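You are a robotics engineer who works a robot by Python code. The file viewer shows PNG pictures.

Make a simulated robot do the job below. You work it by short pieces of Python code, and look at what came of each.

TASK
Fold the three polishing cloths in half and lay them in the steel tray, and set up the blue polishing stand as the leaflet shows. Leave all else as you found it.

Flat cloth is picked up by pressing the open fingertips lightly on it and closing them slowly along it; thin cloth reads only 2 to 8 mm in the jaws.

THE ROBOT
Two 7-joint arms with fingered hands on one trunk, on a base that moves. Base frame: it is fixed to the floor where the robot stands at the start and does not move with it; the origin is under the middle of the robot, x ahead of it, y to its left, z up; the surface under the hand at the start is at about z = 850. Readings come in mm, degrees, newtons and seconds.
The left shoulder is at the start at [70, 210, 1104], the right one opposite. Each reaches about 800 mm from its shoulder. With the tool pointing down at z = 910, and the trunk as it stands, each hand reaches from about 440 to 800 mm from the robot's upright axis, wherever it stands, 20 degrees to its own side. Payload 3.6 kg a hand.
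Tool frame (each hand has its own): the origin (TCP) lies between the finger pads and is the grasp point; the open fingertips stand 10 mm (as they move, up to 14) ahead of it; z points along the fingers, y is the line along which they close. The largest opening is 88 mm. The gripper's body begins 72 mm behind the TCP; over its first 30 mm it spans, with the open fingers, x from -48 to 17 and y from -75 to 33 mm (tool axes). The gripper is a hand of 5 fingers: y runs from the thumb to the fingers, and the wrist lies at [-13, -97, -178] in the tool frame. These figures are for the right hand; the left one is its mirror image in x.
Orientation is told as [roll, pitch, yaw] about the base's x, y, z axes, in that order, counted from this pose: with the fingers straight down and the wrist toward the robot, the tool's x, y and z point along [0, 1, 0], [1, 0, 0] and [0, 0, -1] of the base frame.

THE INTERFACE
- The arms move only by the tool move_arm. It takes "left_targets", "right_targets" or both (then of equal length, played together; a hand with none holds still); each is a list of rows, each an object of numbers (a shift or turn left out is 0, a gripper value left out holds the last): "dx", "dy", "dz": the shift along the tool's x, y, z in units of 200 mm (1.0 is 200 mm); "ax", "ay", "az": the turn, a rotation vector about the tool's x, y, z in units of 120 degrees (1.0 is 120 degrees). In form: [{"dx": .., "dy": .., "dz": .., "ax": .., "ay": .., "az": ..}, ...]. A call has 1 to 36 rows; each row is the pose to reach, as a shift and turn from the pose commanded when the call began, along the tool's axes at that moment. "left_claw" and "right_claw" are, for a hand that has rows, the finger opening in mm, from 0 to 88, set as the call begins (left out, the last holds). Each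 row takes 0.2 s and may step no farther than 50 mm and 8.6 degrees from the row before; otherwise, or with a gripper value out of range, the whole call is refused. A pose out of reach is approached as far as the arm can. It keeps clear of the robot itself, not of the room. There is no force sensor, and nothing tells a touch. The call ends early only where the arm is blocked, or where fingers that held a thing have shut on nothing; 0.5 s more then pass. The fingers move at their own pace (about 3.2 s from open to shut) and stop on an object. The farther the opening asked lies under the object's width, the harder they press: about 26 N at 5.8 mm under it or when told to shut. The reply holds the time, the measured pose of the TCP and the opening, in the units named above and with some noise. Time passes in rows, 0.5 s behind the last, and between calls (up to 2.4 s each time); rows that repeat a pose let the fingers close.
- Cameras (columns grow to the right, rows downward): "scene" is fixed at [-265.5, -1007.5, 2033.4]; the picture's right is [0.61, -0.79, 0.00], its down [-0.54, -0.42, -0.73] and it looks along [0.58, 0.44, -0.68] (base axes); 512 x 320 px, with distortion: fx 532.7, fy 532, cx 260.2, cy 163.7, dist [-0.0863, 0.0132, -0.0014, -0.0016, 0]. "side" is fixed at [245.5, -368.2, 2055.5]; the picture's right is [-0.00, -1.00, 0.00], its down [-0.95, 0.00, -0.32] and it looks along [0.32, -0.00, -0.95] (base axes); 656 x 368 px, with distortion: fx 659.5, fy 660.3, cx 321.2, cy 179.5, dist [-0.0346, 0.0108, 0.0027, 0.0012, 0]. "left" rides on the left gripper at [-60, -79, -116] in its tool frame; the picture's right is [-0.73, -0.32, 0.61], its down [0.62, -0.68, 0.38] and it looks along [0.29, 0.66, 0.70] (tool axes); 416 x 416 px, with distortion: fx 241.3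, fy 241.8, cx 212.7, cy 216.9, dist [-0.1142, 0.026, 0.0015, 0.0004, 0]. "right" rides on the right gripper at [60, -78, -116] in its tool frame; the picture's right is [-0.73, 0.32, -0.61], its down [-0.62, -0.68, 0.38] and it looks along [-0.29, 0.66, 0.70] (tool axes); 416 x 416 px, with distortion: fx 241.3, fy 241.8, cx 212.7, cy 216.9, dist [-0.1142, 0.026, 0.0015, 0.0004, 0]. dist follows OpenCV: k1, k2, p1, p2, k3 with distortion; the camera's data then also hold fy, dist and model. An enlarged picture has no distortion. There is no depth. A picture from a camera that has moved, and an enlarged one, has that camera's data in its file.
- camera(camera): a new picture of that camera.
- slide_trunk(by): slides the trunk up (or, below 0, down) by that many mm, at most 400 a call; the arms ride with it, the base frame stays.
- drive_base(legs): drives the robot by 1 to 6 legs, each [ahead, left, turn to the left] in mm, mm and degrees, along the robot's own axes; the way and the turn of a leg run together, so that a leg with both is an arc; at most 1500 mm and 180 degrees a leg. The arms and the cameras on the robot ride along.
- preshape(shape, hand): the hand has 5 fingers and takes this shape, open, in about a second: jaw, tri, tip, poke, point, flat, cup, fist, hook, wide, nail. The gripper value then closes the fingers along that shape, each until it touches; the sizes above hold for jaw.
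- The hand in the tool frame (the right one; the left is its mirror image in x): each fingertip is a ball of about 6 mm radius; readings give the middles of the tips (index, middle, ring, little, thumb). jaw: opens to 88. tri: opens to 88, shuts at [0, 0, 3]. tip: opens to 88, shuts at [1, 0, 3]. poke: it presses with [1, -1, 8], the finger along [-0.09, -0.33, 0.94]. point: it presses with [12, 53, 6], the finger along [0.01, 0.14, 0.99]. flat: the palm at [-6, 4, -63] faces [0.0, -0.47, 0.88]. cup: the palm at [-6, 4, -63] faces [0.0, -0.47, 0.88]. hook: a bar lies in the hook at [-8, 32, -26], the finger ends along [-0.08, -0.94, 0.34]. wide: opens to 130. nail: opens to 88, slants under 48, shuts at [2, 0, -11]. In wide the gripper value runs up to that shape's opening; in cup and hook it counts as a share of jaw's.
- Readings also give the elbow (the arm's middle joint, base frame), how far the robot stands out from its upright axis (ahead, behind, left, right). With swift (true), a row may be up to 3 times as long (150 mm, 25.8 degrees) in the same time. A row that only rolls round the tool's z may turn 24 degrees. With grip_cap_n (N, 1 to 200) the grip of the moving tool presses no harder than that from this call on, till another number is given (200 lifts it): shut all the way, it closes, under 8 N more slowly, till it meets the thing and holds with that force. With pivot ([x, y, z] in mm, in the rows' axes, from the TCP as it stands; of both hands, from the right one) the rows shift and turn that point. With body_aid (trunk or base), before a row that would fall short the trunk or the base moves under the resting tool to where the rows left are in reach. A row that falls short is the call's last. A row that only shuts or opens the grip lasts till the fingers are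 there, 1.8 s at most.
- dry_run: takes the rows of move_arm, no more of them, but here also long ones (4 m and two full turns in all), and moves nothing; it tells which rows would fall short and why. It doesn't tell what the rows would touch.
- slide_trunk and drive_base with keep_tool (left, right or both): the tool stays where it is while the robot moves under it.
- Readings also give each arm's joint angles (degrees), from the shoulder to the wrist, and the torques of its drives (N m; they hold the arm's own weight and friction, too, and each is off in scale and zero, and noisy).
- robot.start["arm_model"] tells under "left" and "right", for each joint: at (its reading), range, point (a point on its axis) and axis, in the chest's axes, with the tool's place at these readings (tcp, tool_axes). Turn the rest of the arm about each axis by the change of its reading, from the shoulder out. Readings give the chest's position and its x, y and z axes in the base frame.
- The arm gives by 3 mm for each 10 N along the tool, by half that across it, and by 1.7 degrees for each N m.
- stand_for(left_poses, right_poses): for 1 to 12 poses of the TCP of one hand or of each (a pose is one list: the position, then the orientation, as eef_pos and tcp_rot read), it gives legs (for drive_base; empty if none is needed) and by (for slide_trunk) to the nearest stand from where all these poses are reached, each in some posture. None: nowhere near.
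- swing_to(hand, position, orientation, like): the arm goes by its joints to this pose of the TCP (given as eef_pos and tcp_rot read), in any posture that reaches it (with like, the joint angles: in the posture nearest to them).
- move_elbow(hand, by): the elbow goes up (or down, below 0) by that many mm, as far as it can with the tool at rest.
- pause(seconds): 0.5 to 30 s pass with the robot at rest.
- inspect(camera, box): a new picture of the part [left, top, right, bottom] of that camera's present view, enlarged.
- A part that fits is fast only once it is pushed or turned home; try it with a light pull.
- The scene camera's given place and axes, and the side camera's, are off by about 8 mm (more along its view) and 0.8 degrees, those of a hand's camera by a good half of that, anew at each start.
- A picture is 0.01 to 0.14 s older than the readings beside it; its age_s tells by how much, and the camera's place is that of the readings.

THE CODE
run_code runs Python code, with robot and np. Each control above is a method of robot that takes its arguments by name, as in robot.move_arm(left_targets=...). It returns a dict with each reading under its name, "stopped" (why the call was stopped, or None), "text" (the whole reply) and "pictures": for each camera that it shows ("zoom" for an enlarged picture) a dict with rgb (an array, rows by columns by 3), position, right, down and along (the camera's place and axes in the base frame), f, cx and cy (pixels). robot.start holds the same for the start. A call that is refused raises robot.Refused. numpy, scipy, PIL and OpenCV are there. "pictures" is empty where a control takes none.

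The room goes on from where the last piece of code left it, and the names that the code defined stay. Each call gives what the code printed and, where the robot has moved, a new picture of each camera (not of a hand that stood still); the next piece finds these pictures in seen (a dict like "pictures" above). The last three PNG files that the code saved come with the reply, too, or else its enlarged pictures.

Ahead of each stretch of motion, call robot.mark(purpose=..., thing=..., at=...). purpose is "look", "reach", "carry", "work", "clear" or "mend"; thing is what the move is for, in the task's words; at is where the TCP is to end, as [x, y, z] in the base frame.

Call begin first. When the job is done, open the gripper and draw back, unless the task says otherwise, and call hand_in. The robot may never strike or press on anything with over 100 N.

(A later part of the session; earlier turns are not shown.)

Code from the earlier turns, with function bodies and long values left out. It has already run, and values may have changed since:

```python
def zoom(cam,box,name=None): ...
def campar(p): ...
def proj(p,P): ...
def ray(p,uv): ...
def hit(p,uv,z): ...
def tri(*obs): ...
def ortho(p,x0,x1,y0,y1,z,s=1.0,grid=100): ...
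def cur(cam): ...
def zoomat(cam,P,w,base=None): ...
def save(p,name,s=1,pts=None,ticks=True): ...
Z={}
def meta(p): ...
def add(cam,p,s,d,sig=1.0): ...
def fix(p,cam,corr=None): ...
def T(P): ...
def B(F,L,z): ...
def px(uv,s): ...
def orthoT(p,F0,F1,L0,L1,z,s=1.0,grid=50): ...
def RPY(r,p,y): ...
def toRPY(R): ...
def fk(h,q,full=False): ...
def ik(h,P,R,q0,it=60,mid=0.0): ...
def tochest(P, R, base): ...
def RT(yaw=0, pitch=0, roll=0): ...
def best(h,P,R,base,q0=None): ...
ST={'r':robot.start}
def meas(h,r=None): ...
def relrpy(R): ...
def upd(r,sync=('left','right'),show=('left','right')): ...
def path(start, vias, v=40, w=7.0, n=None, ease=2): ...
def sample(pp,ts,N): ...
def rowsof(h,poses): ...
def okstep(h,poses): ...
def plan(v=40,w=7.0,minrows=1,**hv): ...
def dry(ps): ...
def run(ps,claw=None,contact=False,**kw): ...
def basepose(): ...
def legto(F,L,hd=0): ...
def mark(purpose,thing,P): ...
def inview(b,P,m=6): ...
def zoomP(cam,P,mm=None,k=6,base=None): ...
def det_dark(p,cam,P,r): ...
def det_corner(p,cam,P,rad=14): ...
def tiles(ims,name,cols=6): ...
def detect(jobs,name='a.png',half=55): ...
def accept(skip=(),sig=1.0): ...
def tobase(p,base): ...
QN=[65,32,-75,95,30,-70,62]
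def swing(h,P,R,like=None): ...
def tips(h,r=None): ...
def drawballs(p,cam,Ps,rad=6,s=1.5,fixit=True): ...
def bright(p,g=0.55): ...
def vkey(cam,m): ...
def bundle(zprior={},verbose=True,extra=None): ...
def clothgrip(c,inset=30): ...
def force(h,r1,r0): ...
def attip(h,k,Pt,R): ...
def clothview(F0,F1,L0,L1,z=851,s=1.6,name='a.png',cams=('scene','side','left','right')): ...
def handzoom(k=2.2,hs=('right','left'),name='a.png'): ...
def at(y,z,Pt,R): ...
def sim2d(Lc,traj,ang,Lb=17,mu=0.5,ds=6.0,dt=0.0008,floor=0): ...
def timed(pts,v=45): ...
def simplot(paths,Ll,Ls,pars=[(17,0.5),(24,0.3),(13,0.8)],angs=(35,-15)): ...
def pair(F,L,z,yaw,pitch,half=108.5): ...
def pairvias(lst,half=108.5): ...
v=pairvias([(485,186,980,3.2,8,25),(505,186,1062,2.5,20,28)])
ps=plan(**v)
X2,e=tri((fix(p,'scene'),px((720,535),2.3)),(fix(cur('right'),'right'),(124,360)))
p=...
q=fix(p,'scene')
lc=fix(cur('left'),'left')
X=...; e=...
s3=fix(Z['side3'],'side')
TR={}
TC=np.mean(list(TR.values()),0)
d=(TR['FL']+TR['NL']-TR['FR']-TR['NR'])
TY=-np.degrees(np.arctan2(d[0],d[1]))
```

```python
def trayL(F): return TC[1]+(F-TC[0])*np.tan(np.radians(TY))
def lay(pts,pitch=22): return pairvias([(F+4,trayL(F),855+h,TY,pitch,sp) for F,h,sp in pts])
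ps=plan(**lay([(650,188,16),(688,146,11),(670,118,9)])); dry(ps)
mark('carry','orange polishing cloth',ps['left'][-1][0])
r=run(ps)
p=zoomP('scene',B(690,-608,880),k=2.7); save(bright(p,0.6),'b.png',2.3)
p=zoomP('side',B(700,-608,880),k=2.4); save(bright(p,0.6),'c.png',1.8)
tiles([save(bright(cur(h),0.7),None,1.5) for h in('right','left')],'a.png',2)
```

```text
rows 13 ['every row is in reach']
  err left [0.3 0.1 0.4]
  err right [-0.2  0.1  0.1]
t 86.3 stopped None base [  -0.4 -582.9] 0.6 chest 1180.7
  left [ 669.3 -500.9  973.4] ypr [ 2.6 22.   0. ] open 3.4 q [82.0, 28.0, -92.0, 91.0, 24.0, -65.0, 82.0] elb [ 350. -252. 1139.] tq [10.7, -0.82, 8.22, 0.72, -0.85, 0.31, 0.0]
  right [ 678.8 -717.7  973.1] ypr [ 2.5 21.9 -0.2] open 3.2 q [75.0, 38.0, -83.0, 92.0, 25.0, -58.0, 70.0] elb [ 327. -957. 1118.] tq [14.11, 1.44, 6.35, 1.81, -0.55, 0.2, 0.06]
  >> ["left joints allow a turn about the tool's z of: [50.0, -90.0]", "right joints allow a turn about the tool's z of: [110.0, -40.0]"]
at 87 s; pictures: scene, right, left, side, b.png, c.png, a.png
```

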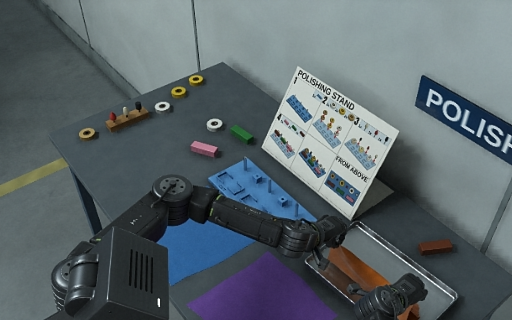

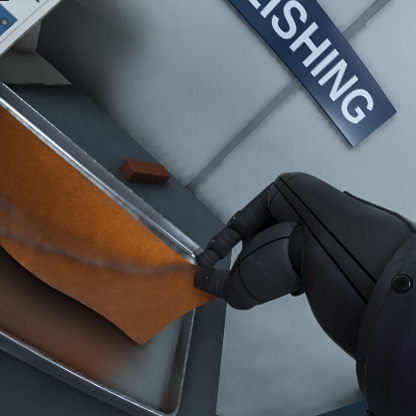

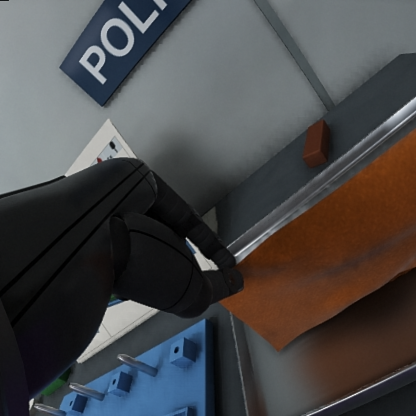

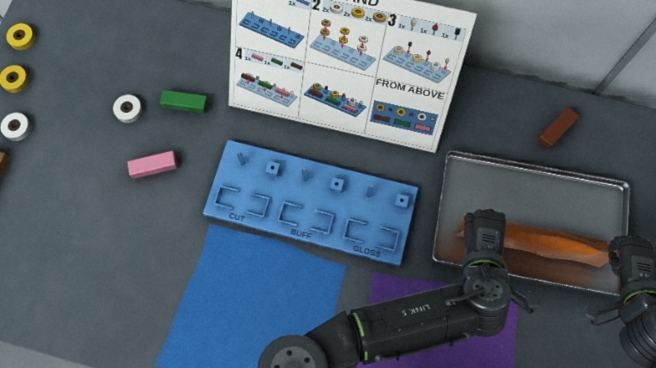

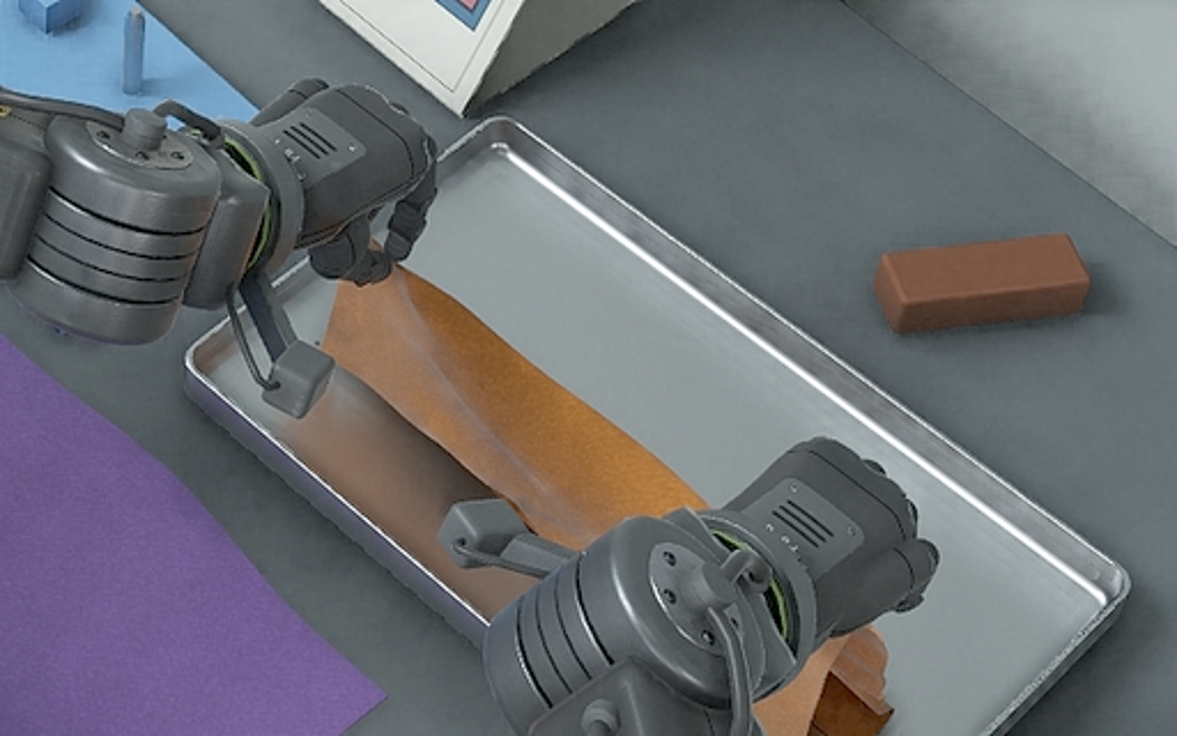

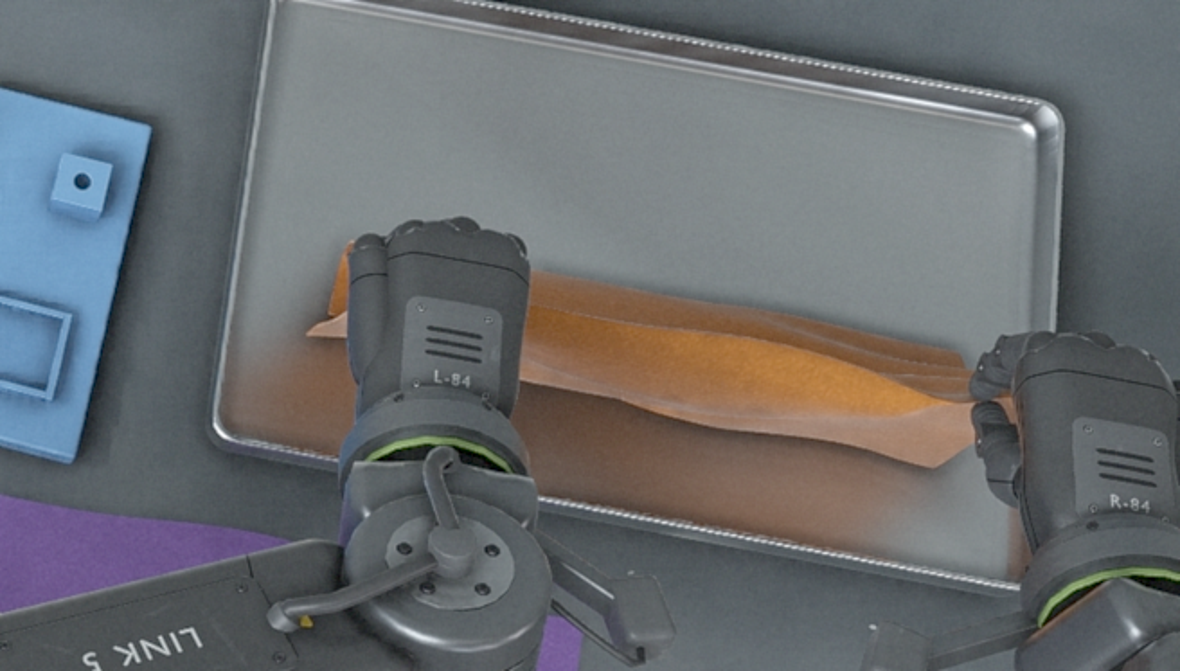

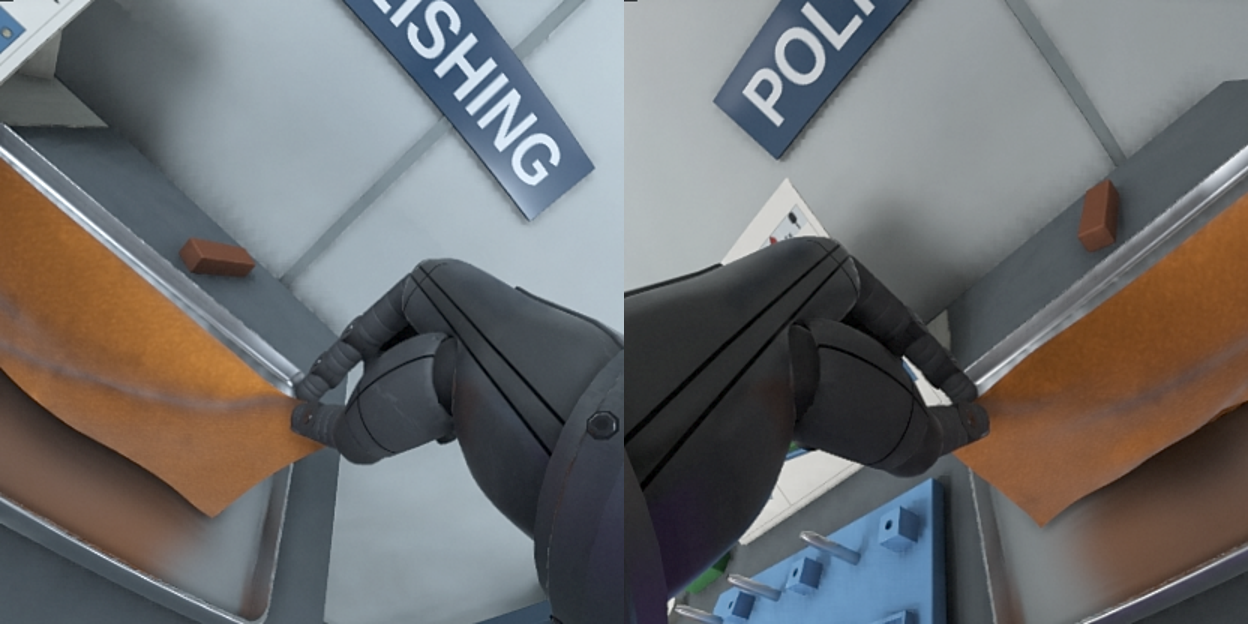

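```python
ps=plan(**lay([(690,102,8),(760,20,11)],23)); dry(ps)
mark('carry','orange polishing cloth',ps['left'][-1][0])
r=run(ps)
def trayview(z=854,cams=('side','scene','left','right')):
    clothview(590,870,-810,-410,z=z,cams=cams,name='a.png')
    p=zoomP('scene',B(720,-608,860),k=2.7); save(bright(p,0.6),'b.png',2.3)
trayview()
```

```text
rows 15 ['every row is in reach']
  err left [ 0.3  0.6 -0.3]
  err right [ 0.8  1.  -0. ]
t 90.2 stopped None base [  -0.4 -582.9] 0.6 chest 1182.2
  left [ 759.3 -496.2  874.7] ypr [ 2.5 23.   0.1] open 3.4 q [73.0, 11.0, -94.0, 49.0, 19.0, -40.0, 80.0] elb [ 361. -340. 1090.] tq [11.7, -1.98, 5.8, 0.26, -0.68, 0.38, 0.03]
  right [ 769.8 -712.6  875. ] ypr [ 2.9 23.1  0.1] open 3.2 q [69.0, 18.0, -84.0, 50.0, 21.0, -32.0, 66.0] elb [ 356. -862. 1078.] tq [16.97, 0.22, 4.29, 1.5, -0.28, 0.37, 0.0]
  >> ["left joints allow a turn about the tool's z of: [30.0, -30.0]", "right joints allow a turn about the tool's z of: [50.0, -20.0]"]
at 90 s; pictures: scene, right, left, side, a.png, b.png
```

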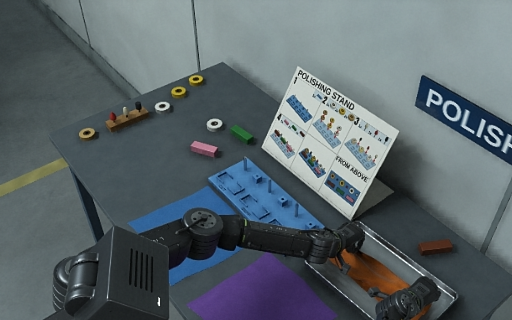

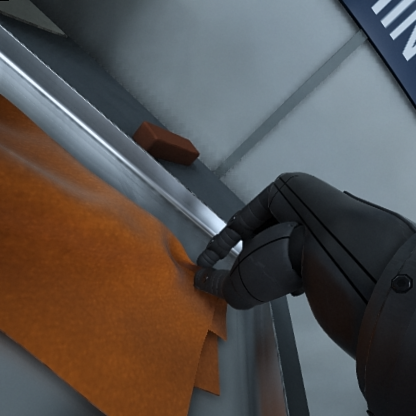

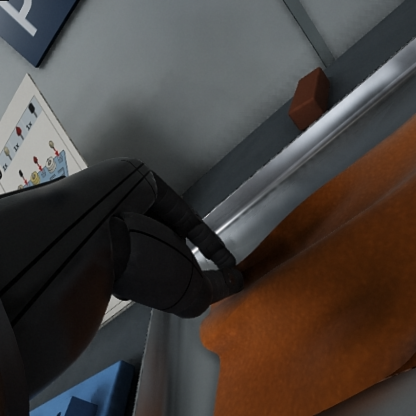

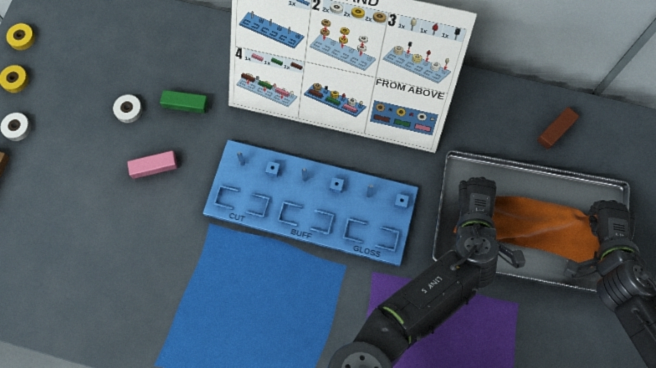

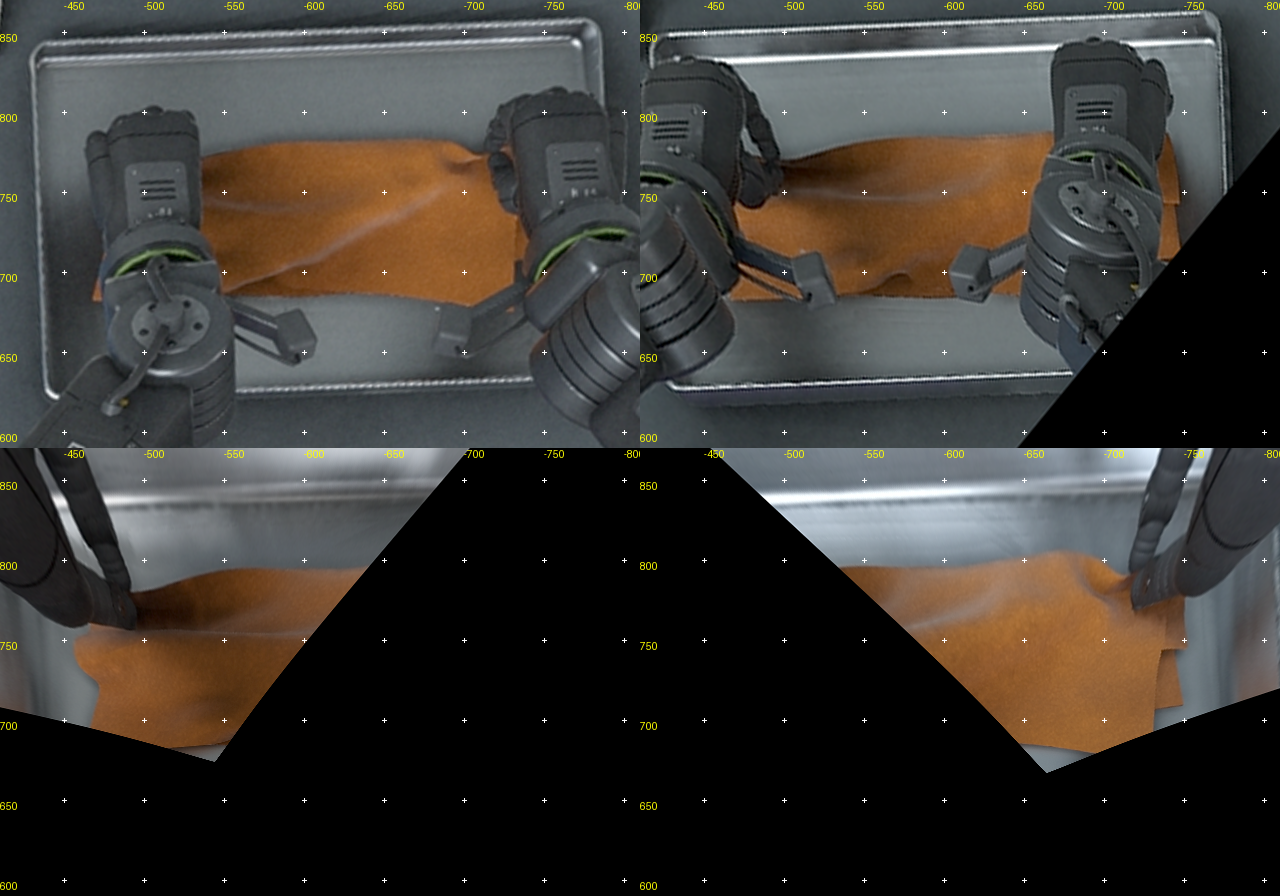

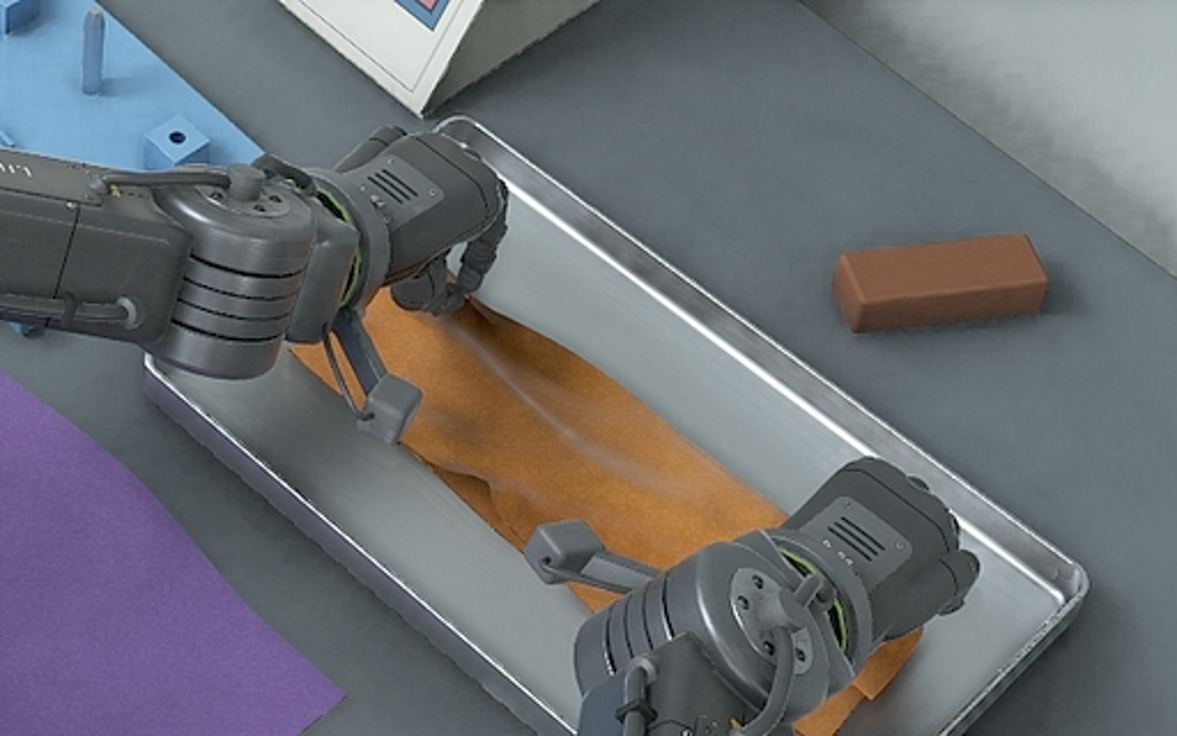

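```python
ps=plan(**lay([(725,95,25),(650,186,22)],20)); dry(ps)
mark('mend','orange polishing cloth',ps['left'][-1][0])
r=run(ps)
p=zoomP('scene',B(670,-608,900),k=2.7); save(bright(p,0.6),'b.png',2.3); sc=p
p=zoomP('side',B(680,-608,880),k=2.4); save(bright(p,0.6),'c.png',1.8); sd=p
tiles([save(bright(cur(h),0.7),None,1.5) for h in('right','left')],'a.png',2)
```

```text
rows 10 ['every row is in reach']
  err left [-0.4 -0.5 -0.5]
  err right [ 0.  -0.5  0.3]
t 92.8 stopped None base [  -0.4 -582.9] 0.6 chest 1181.6
  left [ 648.6 -502.4 1040.5] ypr [ 2.8 20.2 -0.1] open 3.4 q [89.0, 30.0, -89.0, 97.0, 33.0, -72.0, 78.0] elb [ 347. -242. 1175.] tq [11.12, -0.72, 9.09, 0.51, -0.76, 0.25, 0.04]
  right [ 659.  -719.1 1041.3] ypr [ 2.6 20.1  0.1] open 3.2 q [83.0, 41.0, -81.0, 99.0, 35.0, -64.0, 66.0] elb [ 325. -970. 1155.] tq [14.66, 1.28, 6.55, 1.17, -0.5, 0.24, 0.01]
  >> ["left joints allow a turn about the tool's z of: [120.0, -80.0]", "right joints allow a turn about the tool's z of: [100.0, -110.0]"]
at 94 s; pictures: scene, right, left, side, b.png, c.png, a.png
```

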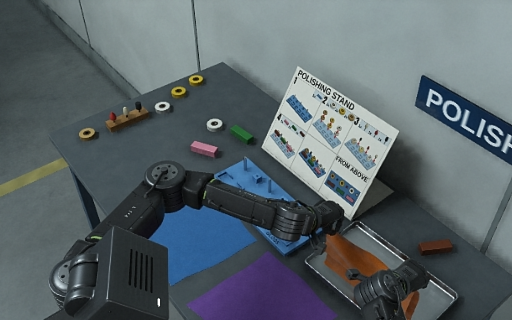

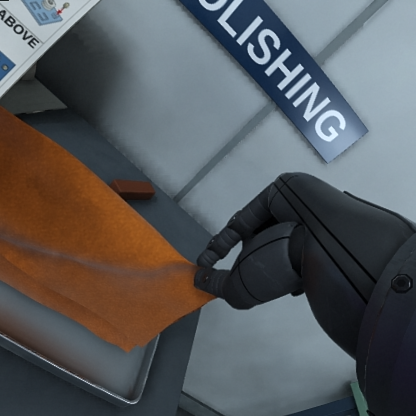

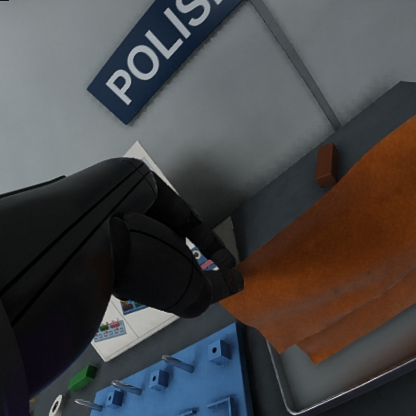

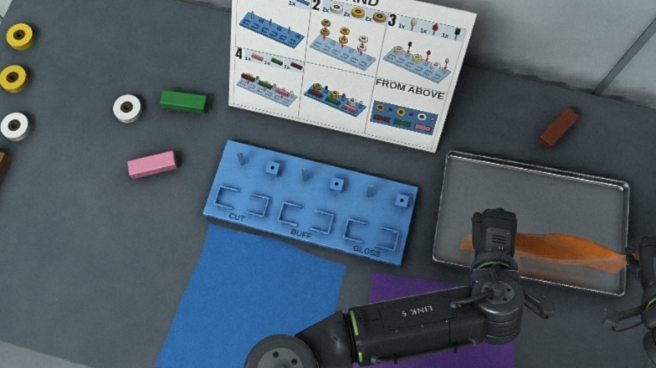

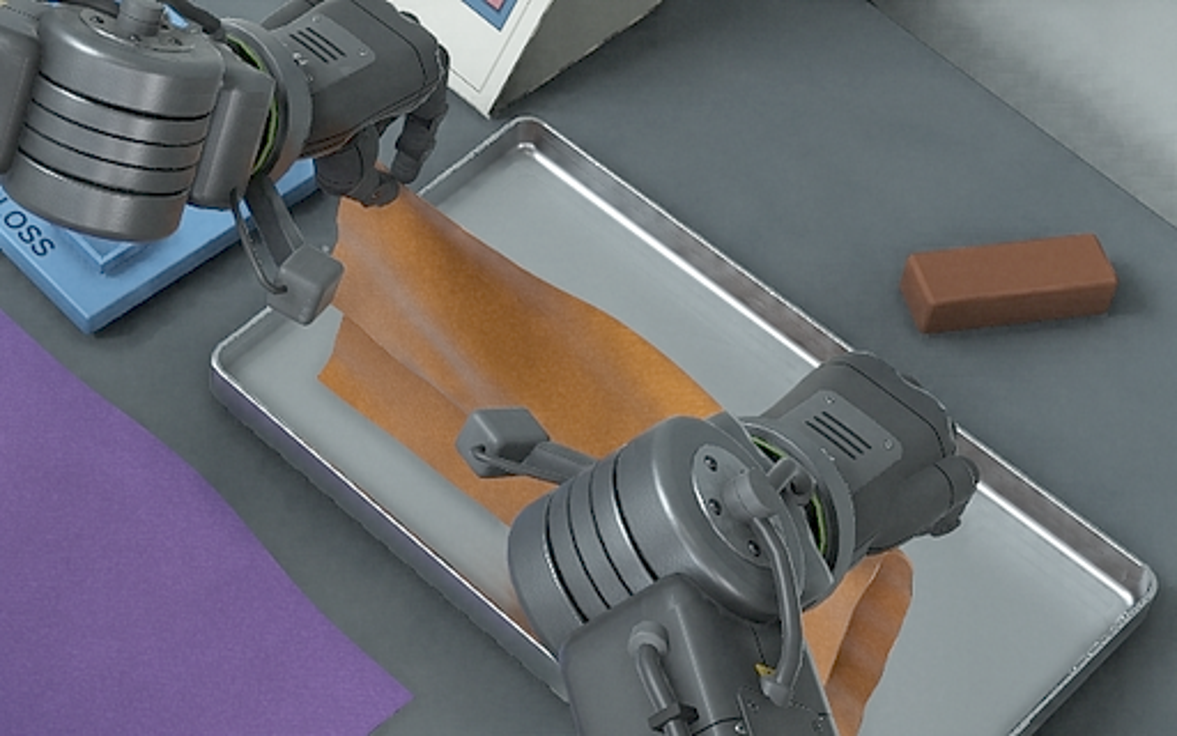

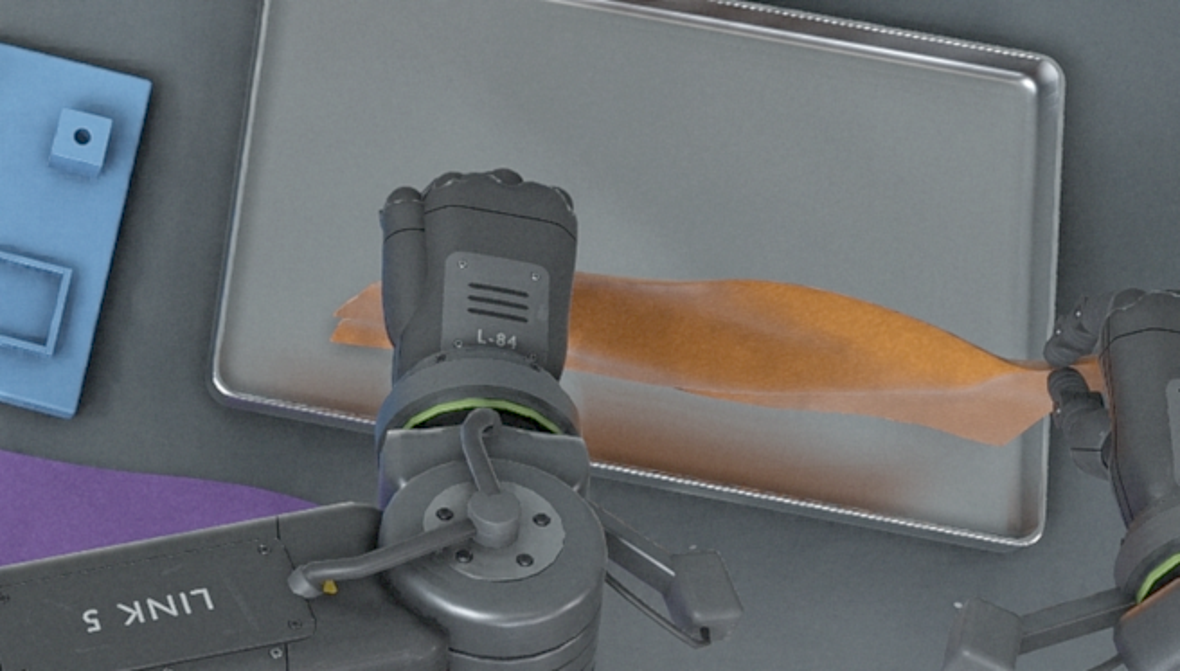

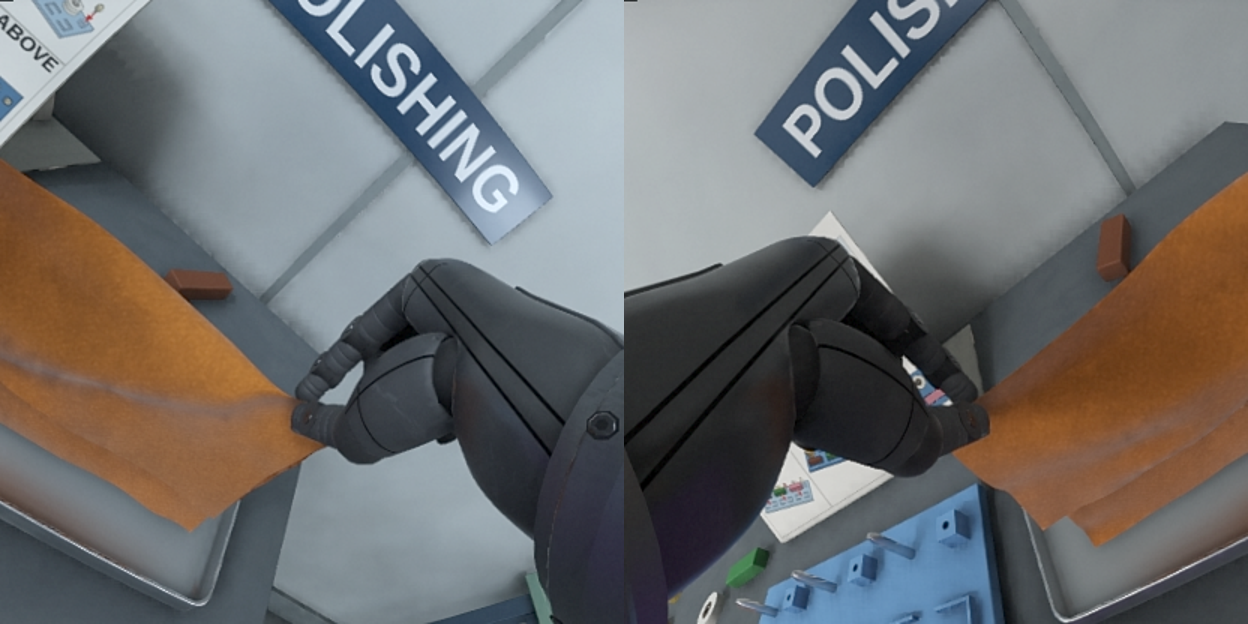

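```python
ps=plan(**lay([(654,173,10),(694,146,11),(792,40,14)],25)); dry(ps)
mark('mend','orange polishing cloth',ps['left'][-1][0])
r=run(ps)
trayview()
```

```text
rows 18 ['every row is in reach']
  err left [-1.   0.7 -0.2]
  err right [-1.  -0.5  0.2]
t 100.3 stopped None base [  -0.4 -582.9] 0.6 chest 1181.2
  left [ 790.  -494.6  894.8] ypr [ 2.6 24.8  0.1] open 3.4 q [75.0, 5.0, -94.0, 34.0, 24.0, -33.0, 74.0] elb [ 366. -375. 1098.] tq [12.36, -1.13, 4.8, 0.54, -0.35, 0.51, 0.01]
  right [ 800.  -712.6  895.2] ypr [ 2.6 24.8  0. ] open 3.1 q [72.0, 12.0, -84.0, 36.0, 27.0, -26.0, 59.0] elb [ 366. -826. 1090.] tq [16.88, 0.69, 3.57, 1.61, -0.32, 0.29, 0.05]
  >> ["left joints allow a turn about the tool's z of: [20.0, -20.0]", "right joints allow a turn about the tool's z of: [30.0, -10.0]"]
at 100 s; pictures: scene, right, left, side, a.png, b.png
```

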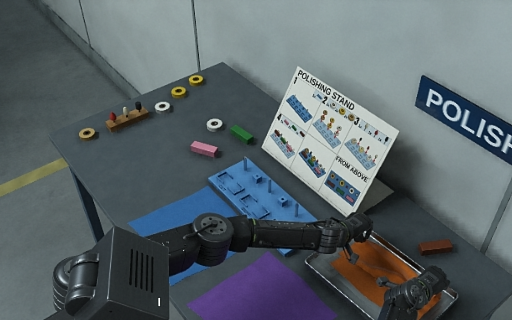

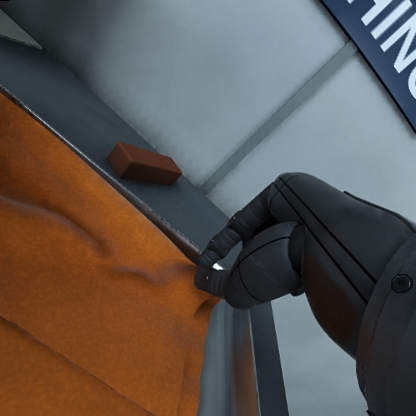

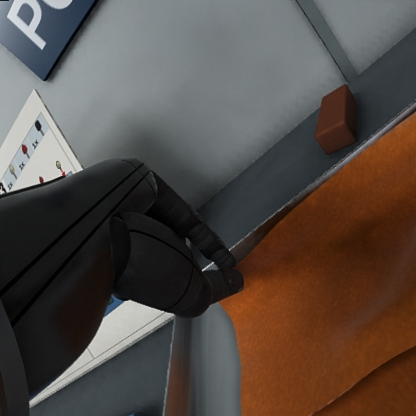

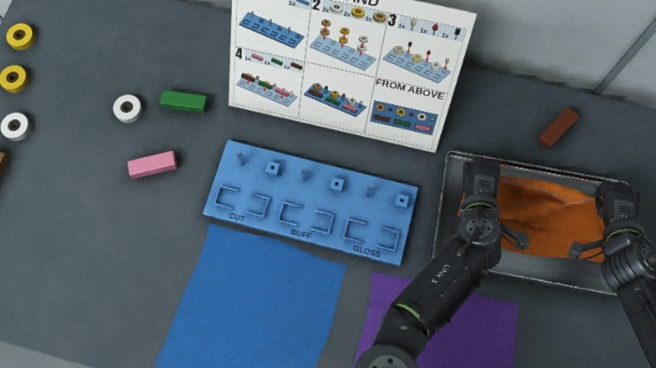

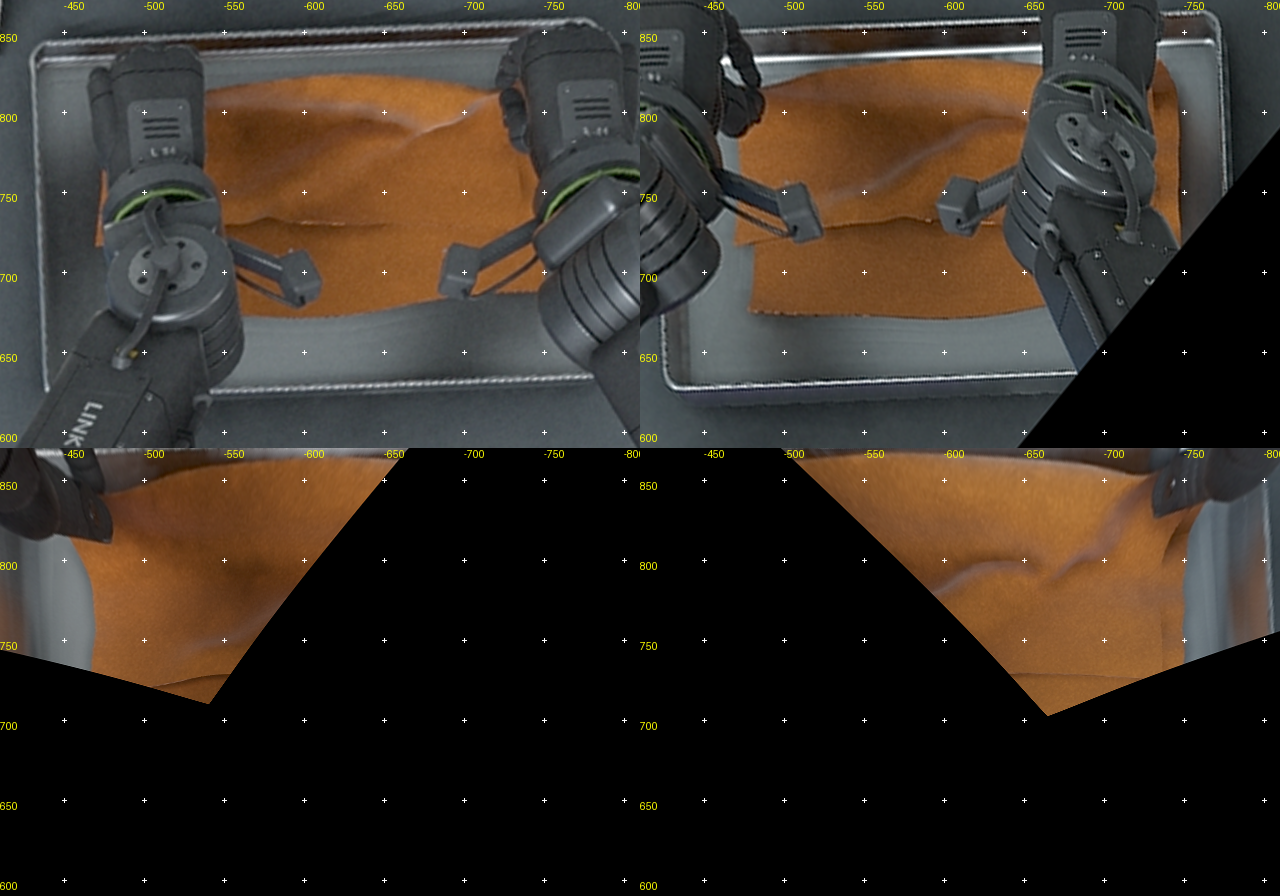

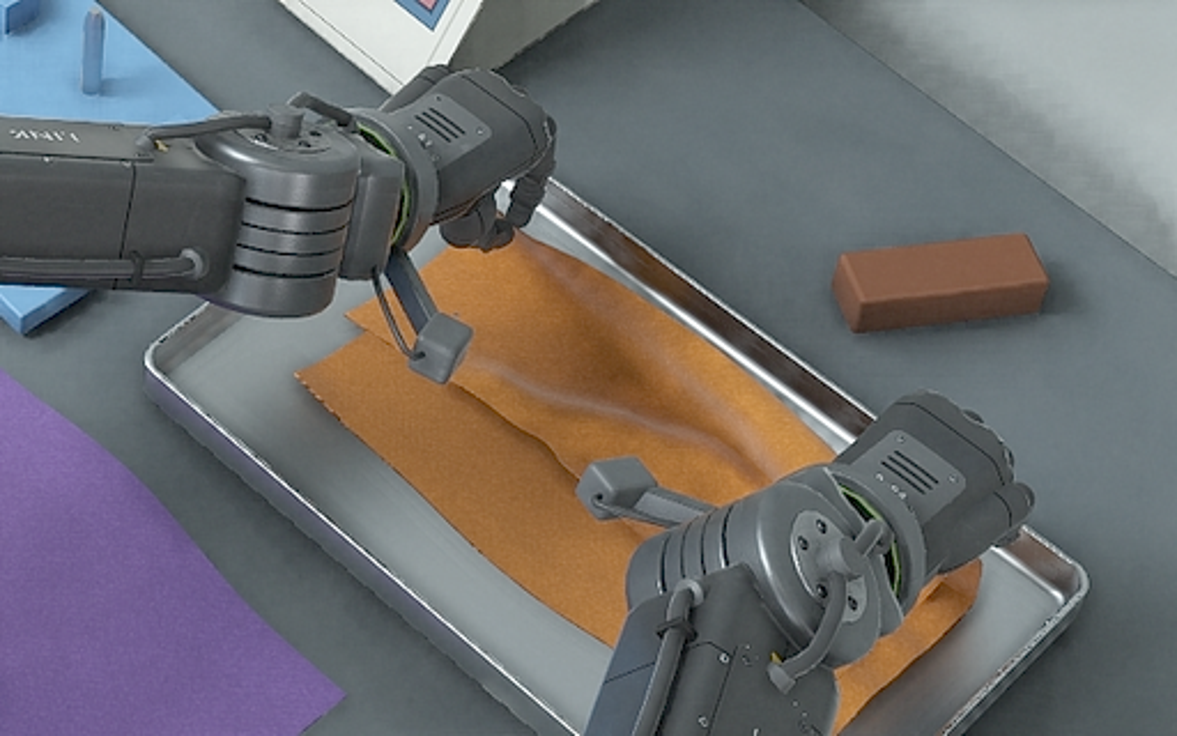

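```python
v=pairvias([(820,trayL(816),855+62,TY,36,12),(810,trayL(806),855+32,TY,33,12)])
ps=plan(w=6,**v); r=dry(ps)
if 'every row' in r['text']:
    mark('mend','orange polishing cloth',ps['left'][-1][0])
    r=run(ps)
    v=pairvias([(810,trayL(806),855+36,TY,33,2),(800,trayL(800),855+62,TY,28,9),(712,trayL(710),855+48,TY,2,22)])
    ps=plan(w=6,**v); dry(ps)
    r=run(ps,claw=32)
    for h in('left','right'): print(r[h+'_fingertips'])
    trayview()
```

```text
rows 7 ['every row is in reach']
  err left [ 1.1 -0.7 -0.4]
  err right [ 0.4  0.7 -0.6]
t 102.9 stopped None base [  -0.4 -582.9] 0.6 chest 1181.2
  left [ 806.1 -495.4  886.6] ypr [ 2.6 32.9  0. ] open 0.4 q [71.0, -3.0, -93.0, 19.0, 3.0, -23.0, 91.0] elb [ 358. -414. 1081.] tq [12.04, -2.02, 3.15, 0.17, -0.32, 0.14, 0.03]
  right [ 815.4 -710.8  886.4] ypr [ 2.8 33.2 -0.1] open 3.1 q [68.0, 6.0, -77.0, 24.0, -2.0, -16.0, 78.0] elb [ 362. -796. 1072.] tq [16.95, 0.28, 2.5, 2.33, -0.19, 0.14, 0.04]
  >> ["left joints allow a turn about the tool's z of: [20.0, 0.0]", "right joints allow a turn about the tool's z of: [20.0, -10.0]"]
rows 11 ['every row is in reach']
  err left [-0.7  0.1 -0.5]
  err right [-0.  -0.4  0.2]
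t 106.6 stopped None base [  -0.4 -582.9] 0.6 chest 1181.6
  left [ 706.3 -499.   902.5] ypr [ 2.8  2.  -0.3] open 33.0 q [79.0, 15.0, -90.0, 58.0, 50.0, -57.0, 57.0] elb [ 366. -317. 1124.] tq [11.56, -1.92, 6.91, 0.4, -0.39, 0.7, 0.03]
  right [ 716.9 -716.3  903.2] ypr [2.5 1.9 0. ] open 31.4 q [78.0, 23.0, -87.0, 59.0, 54.0, -52.0, 45.0] elb [ 362. -883. 1121.] tq [16.32, 0.17, 5.18, 1.13, -0.29, 0.46, 0.01]
  >> ["left joints allow a turn about the tool's z of: [60.0, -50.0]", "right joints allow a turn about the tool's z of: [50.0, -50.0]"]
[[-0.2, 21.4, 2.3], [7.5, -2.8, -39.8], [20.9, -4.5, -47.0], [30.2, -7.3, -51.8], [0.2, -22.9, 3.2]]
[[-0.2, 22.7, 3.3], [-6.3, -3.3, -39.2], [-20.6, -5.9, -46.9], [-29.6, -6.6, -52.4], [0.1, -23.0, 2.4]]
at 107 s; pictures: scene, right, left, side, a.png, b.png
```

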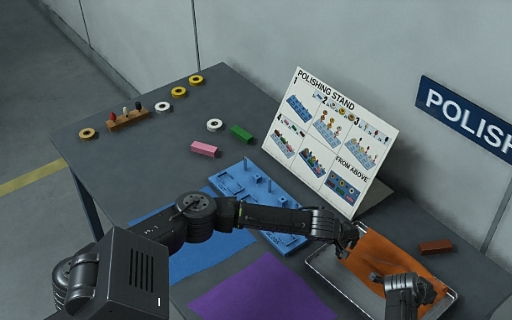

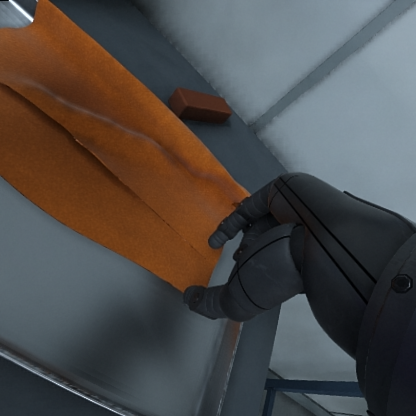

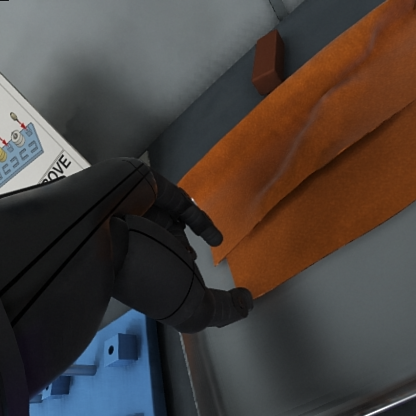

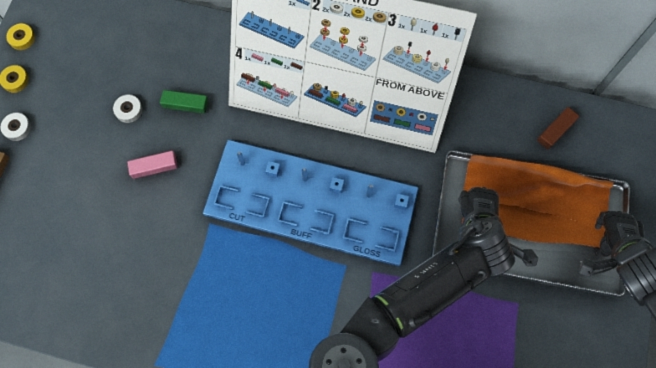

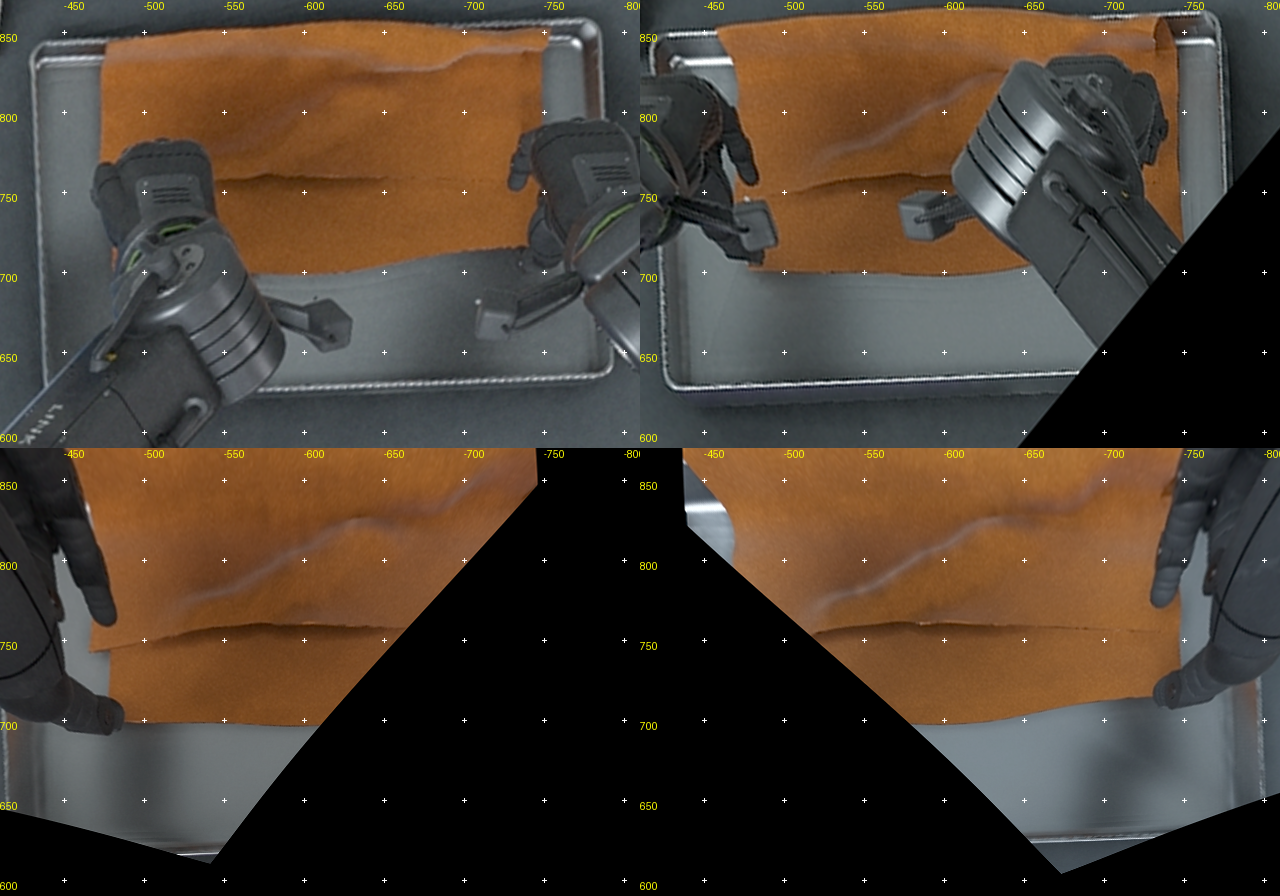

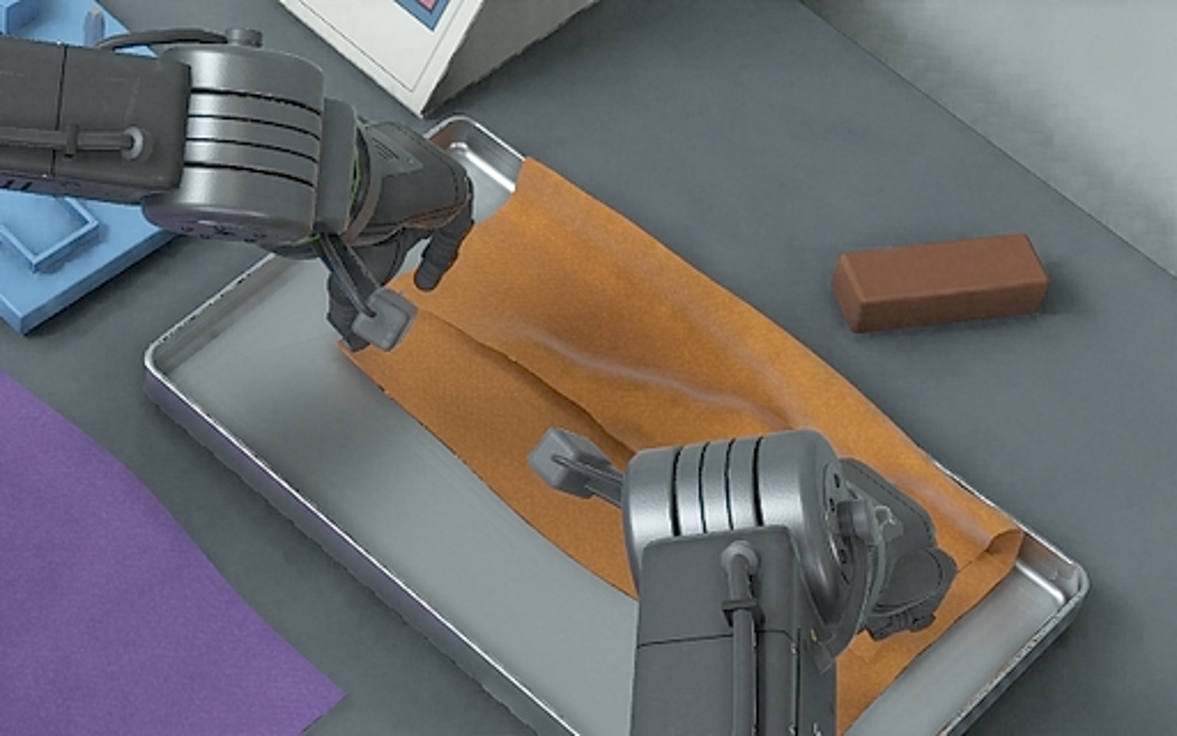

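```python
R=RT(2.6,0)
aL=B(724,-501,858.3); aR=B(735.5,-720,859.2)
mark('mend','orange polishing cloth',aL)
ps=plan(left=[(aL+B(0,0,18),R,14),(aL,R,6)],right=[(aR+B(0,0,18),R,14),(aR,R,6)]); dry(ps); r0=ST['r']
r=run(ps,claw={'left':24,'right':21},contact=True)
for h in('left','right'): print(force(h,r,r0),r[h+'_fingertips'],T(tips(h)[0]),T(tips(h)[4]))
handzoom(k=3)
```

```text
rows 7 ['every row is in reach']
  err left [-0.2  0.1  5.3]
  err right [0.4 0.4 5.5]
t 108.5 stopped None base [  -0.4 -582.9] 0.6 chest 1181.8
  left [ 723.8 -500.9  863.6] ypr [2.7 0.4 0.2] open 23.7 q [75.0, 6.0, -88.0, 38.0, 54.0, -50.0, 47.0] elb [ 367. -367. 1104.] tq [8.12, -1.97, 2.75, 0.08, 0.33, -0.41, -0.05]
  right [ 735.9 -719.6  864.7] ypr [2.5 0.3 0.1] open 18.5 q [74.0, 14.0, -84.0, 38.0, 60.0, -46.0, 33.0] elb [ 368. -835. 1102.] tq [10.54, -0.36, 1.37, 0.64, 0.09, -0.38, 0.0]
  >> ["left joints allow a turn about the tool's z of: [30.0, -20.0]", "right joints allow a turn about the tool's z of: [30.0, -20.0]"]
[ 4.9 -1.5  4.2] [[0.1, 17.6, 2.6], [7.5, -2.8, -39.8], [21.0, -4.7, -45.8], [30.2, -6.4, -51.4], [0.0, -17.1, 1.3]] [ 741.4 -499.9  861.1] [ 706.8 -501.7  862.2]
[-0.  -0.5  9.6] [[0.7, 15.3, 4.2], [-7.3, -3.1, -38.4], [-20.6, -5.9, -46.9], [-31.4, -6.5, -52.4], [0.7, -15.6, 2.4]] [ 751.2 -718.2  860.6] [ 720.3 -719.6  862.2]
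at 109 s; pictures: scene, right, left, side, a.png
```

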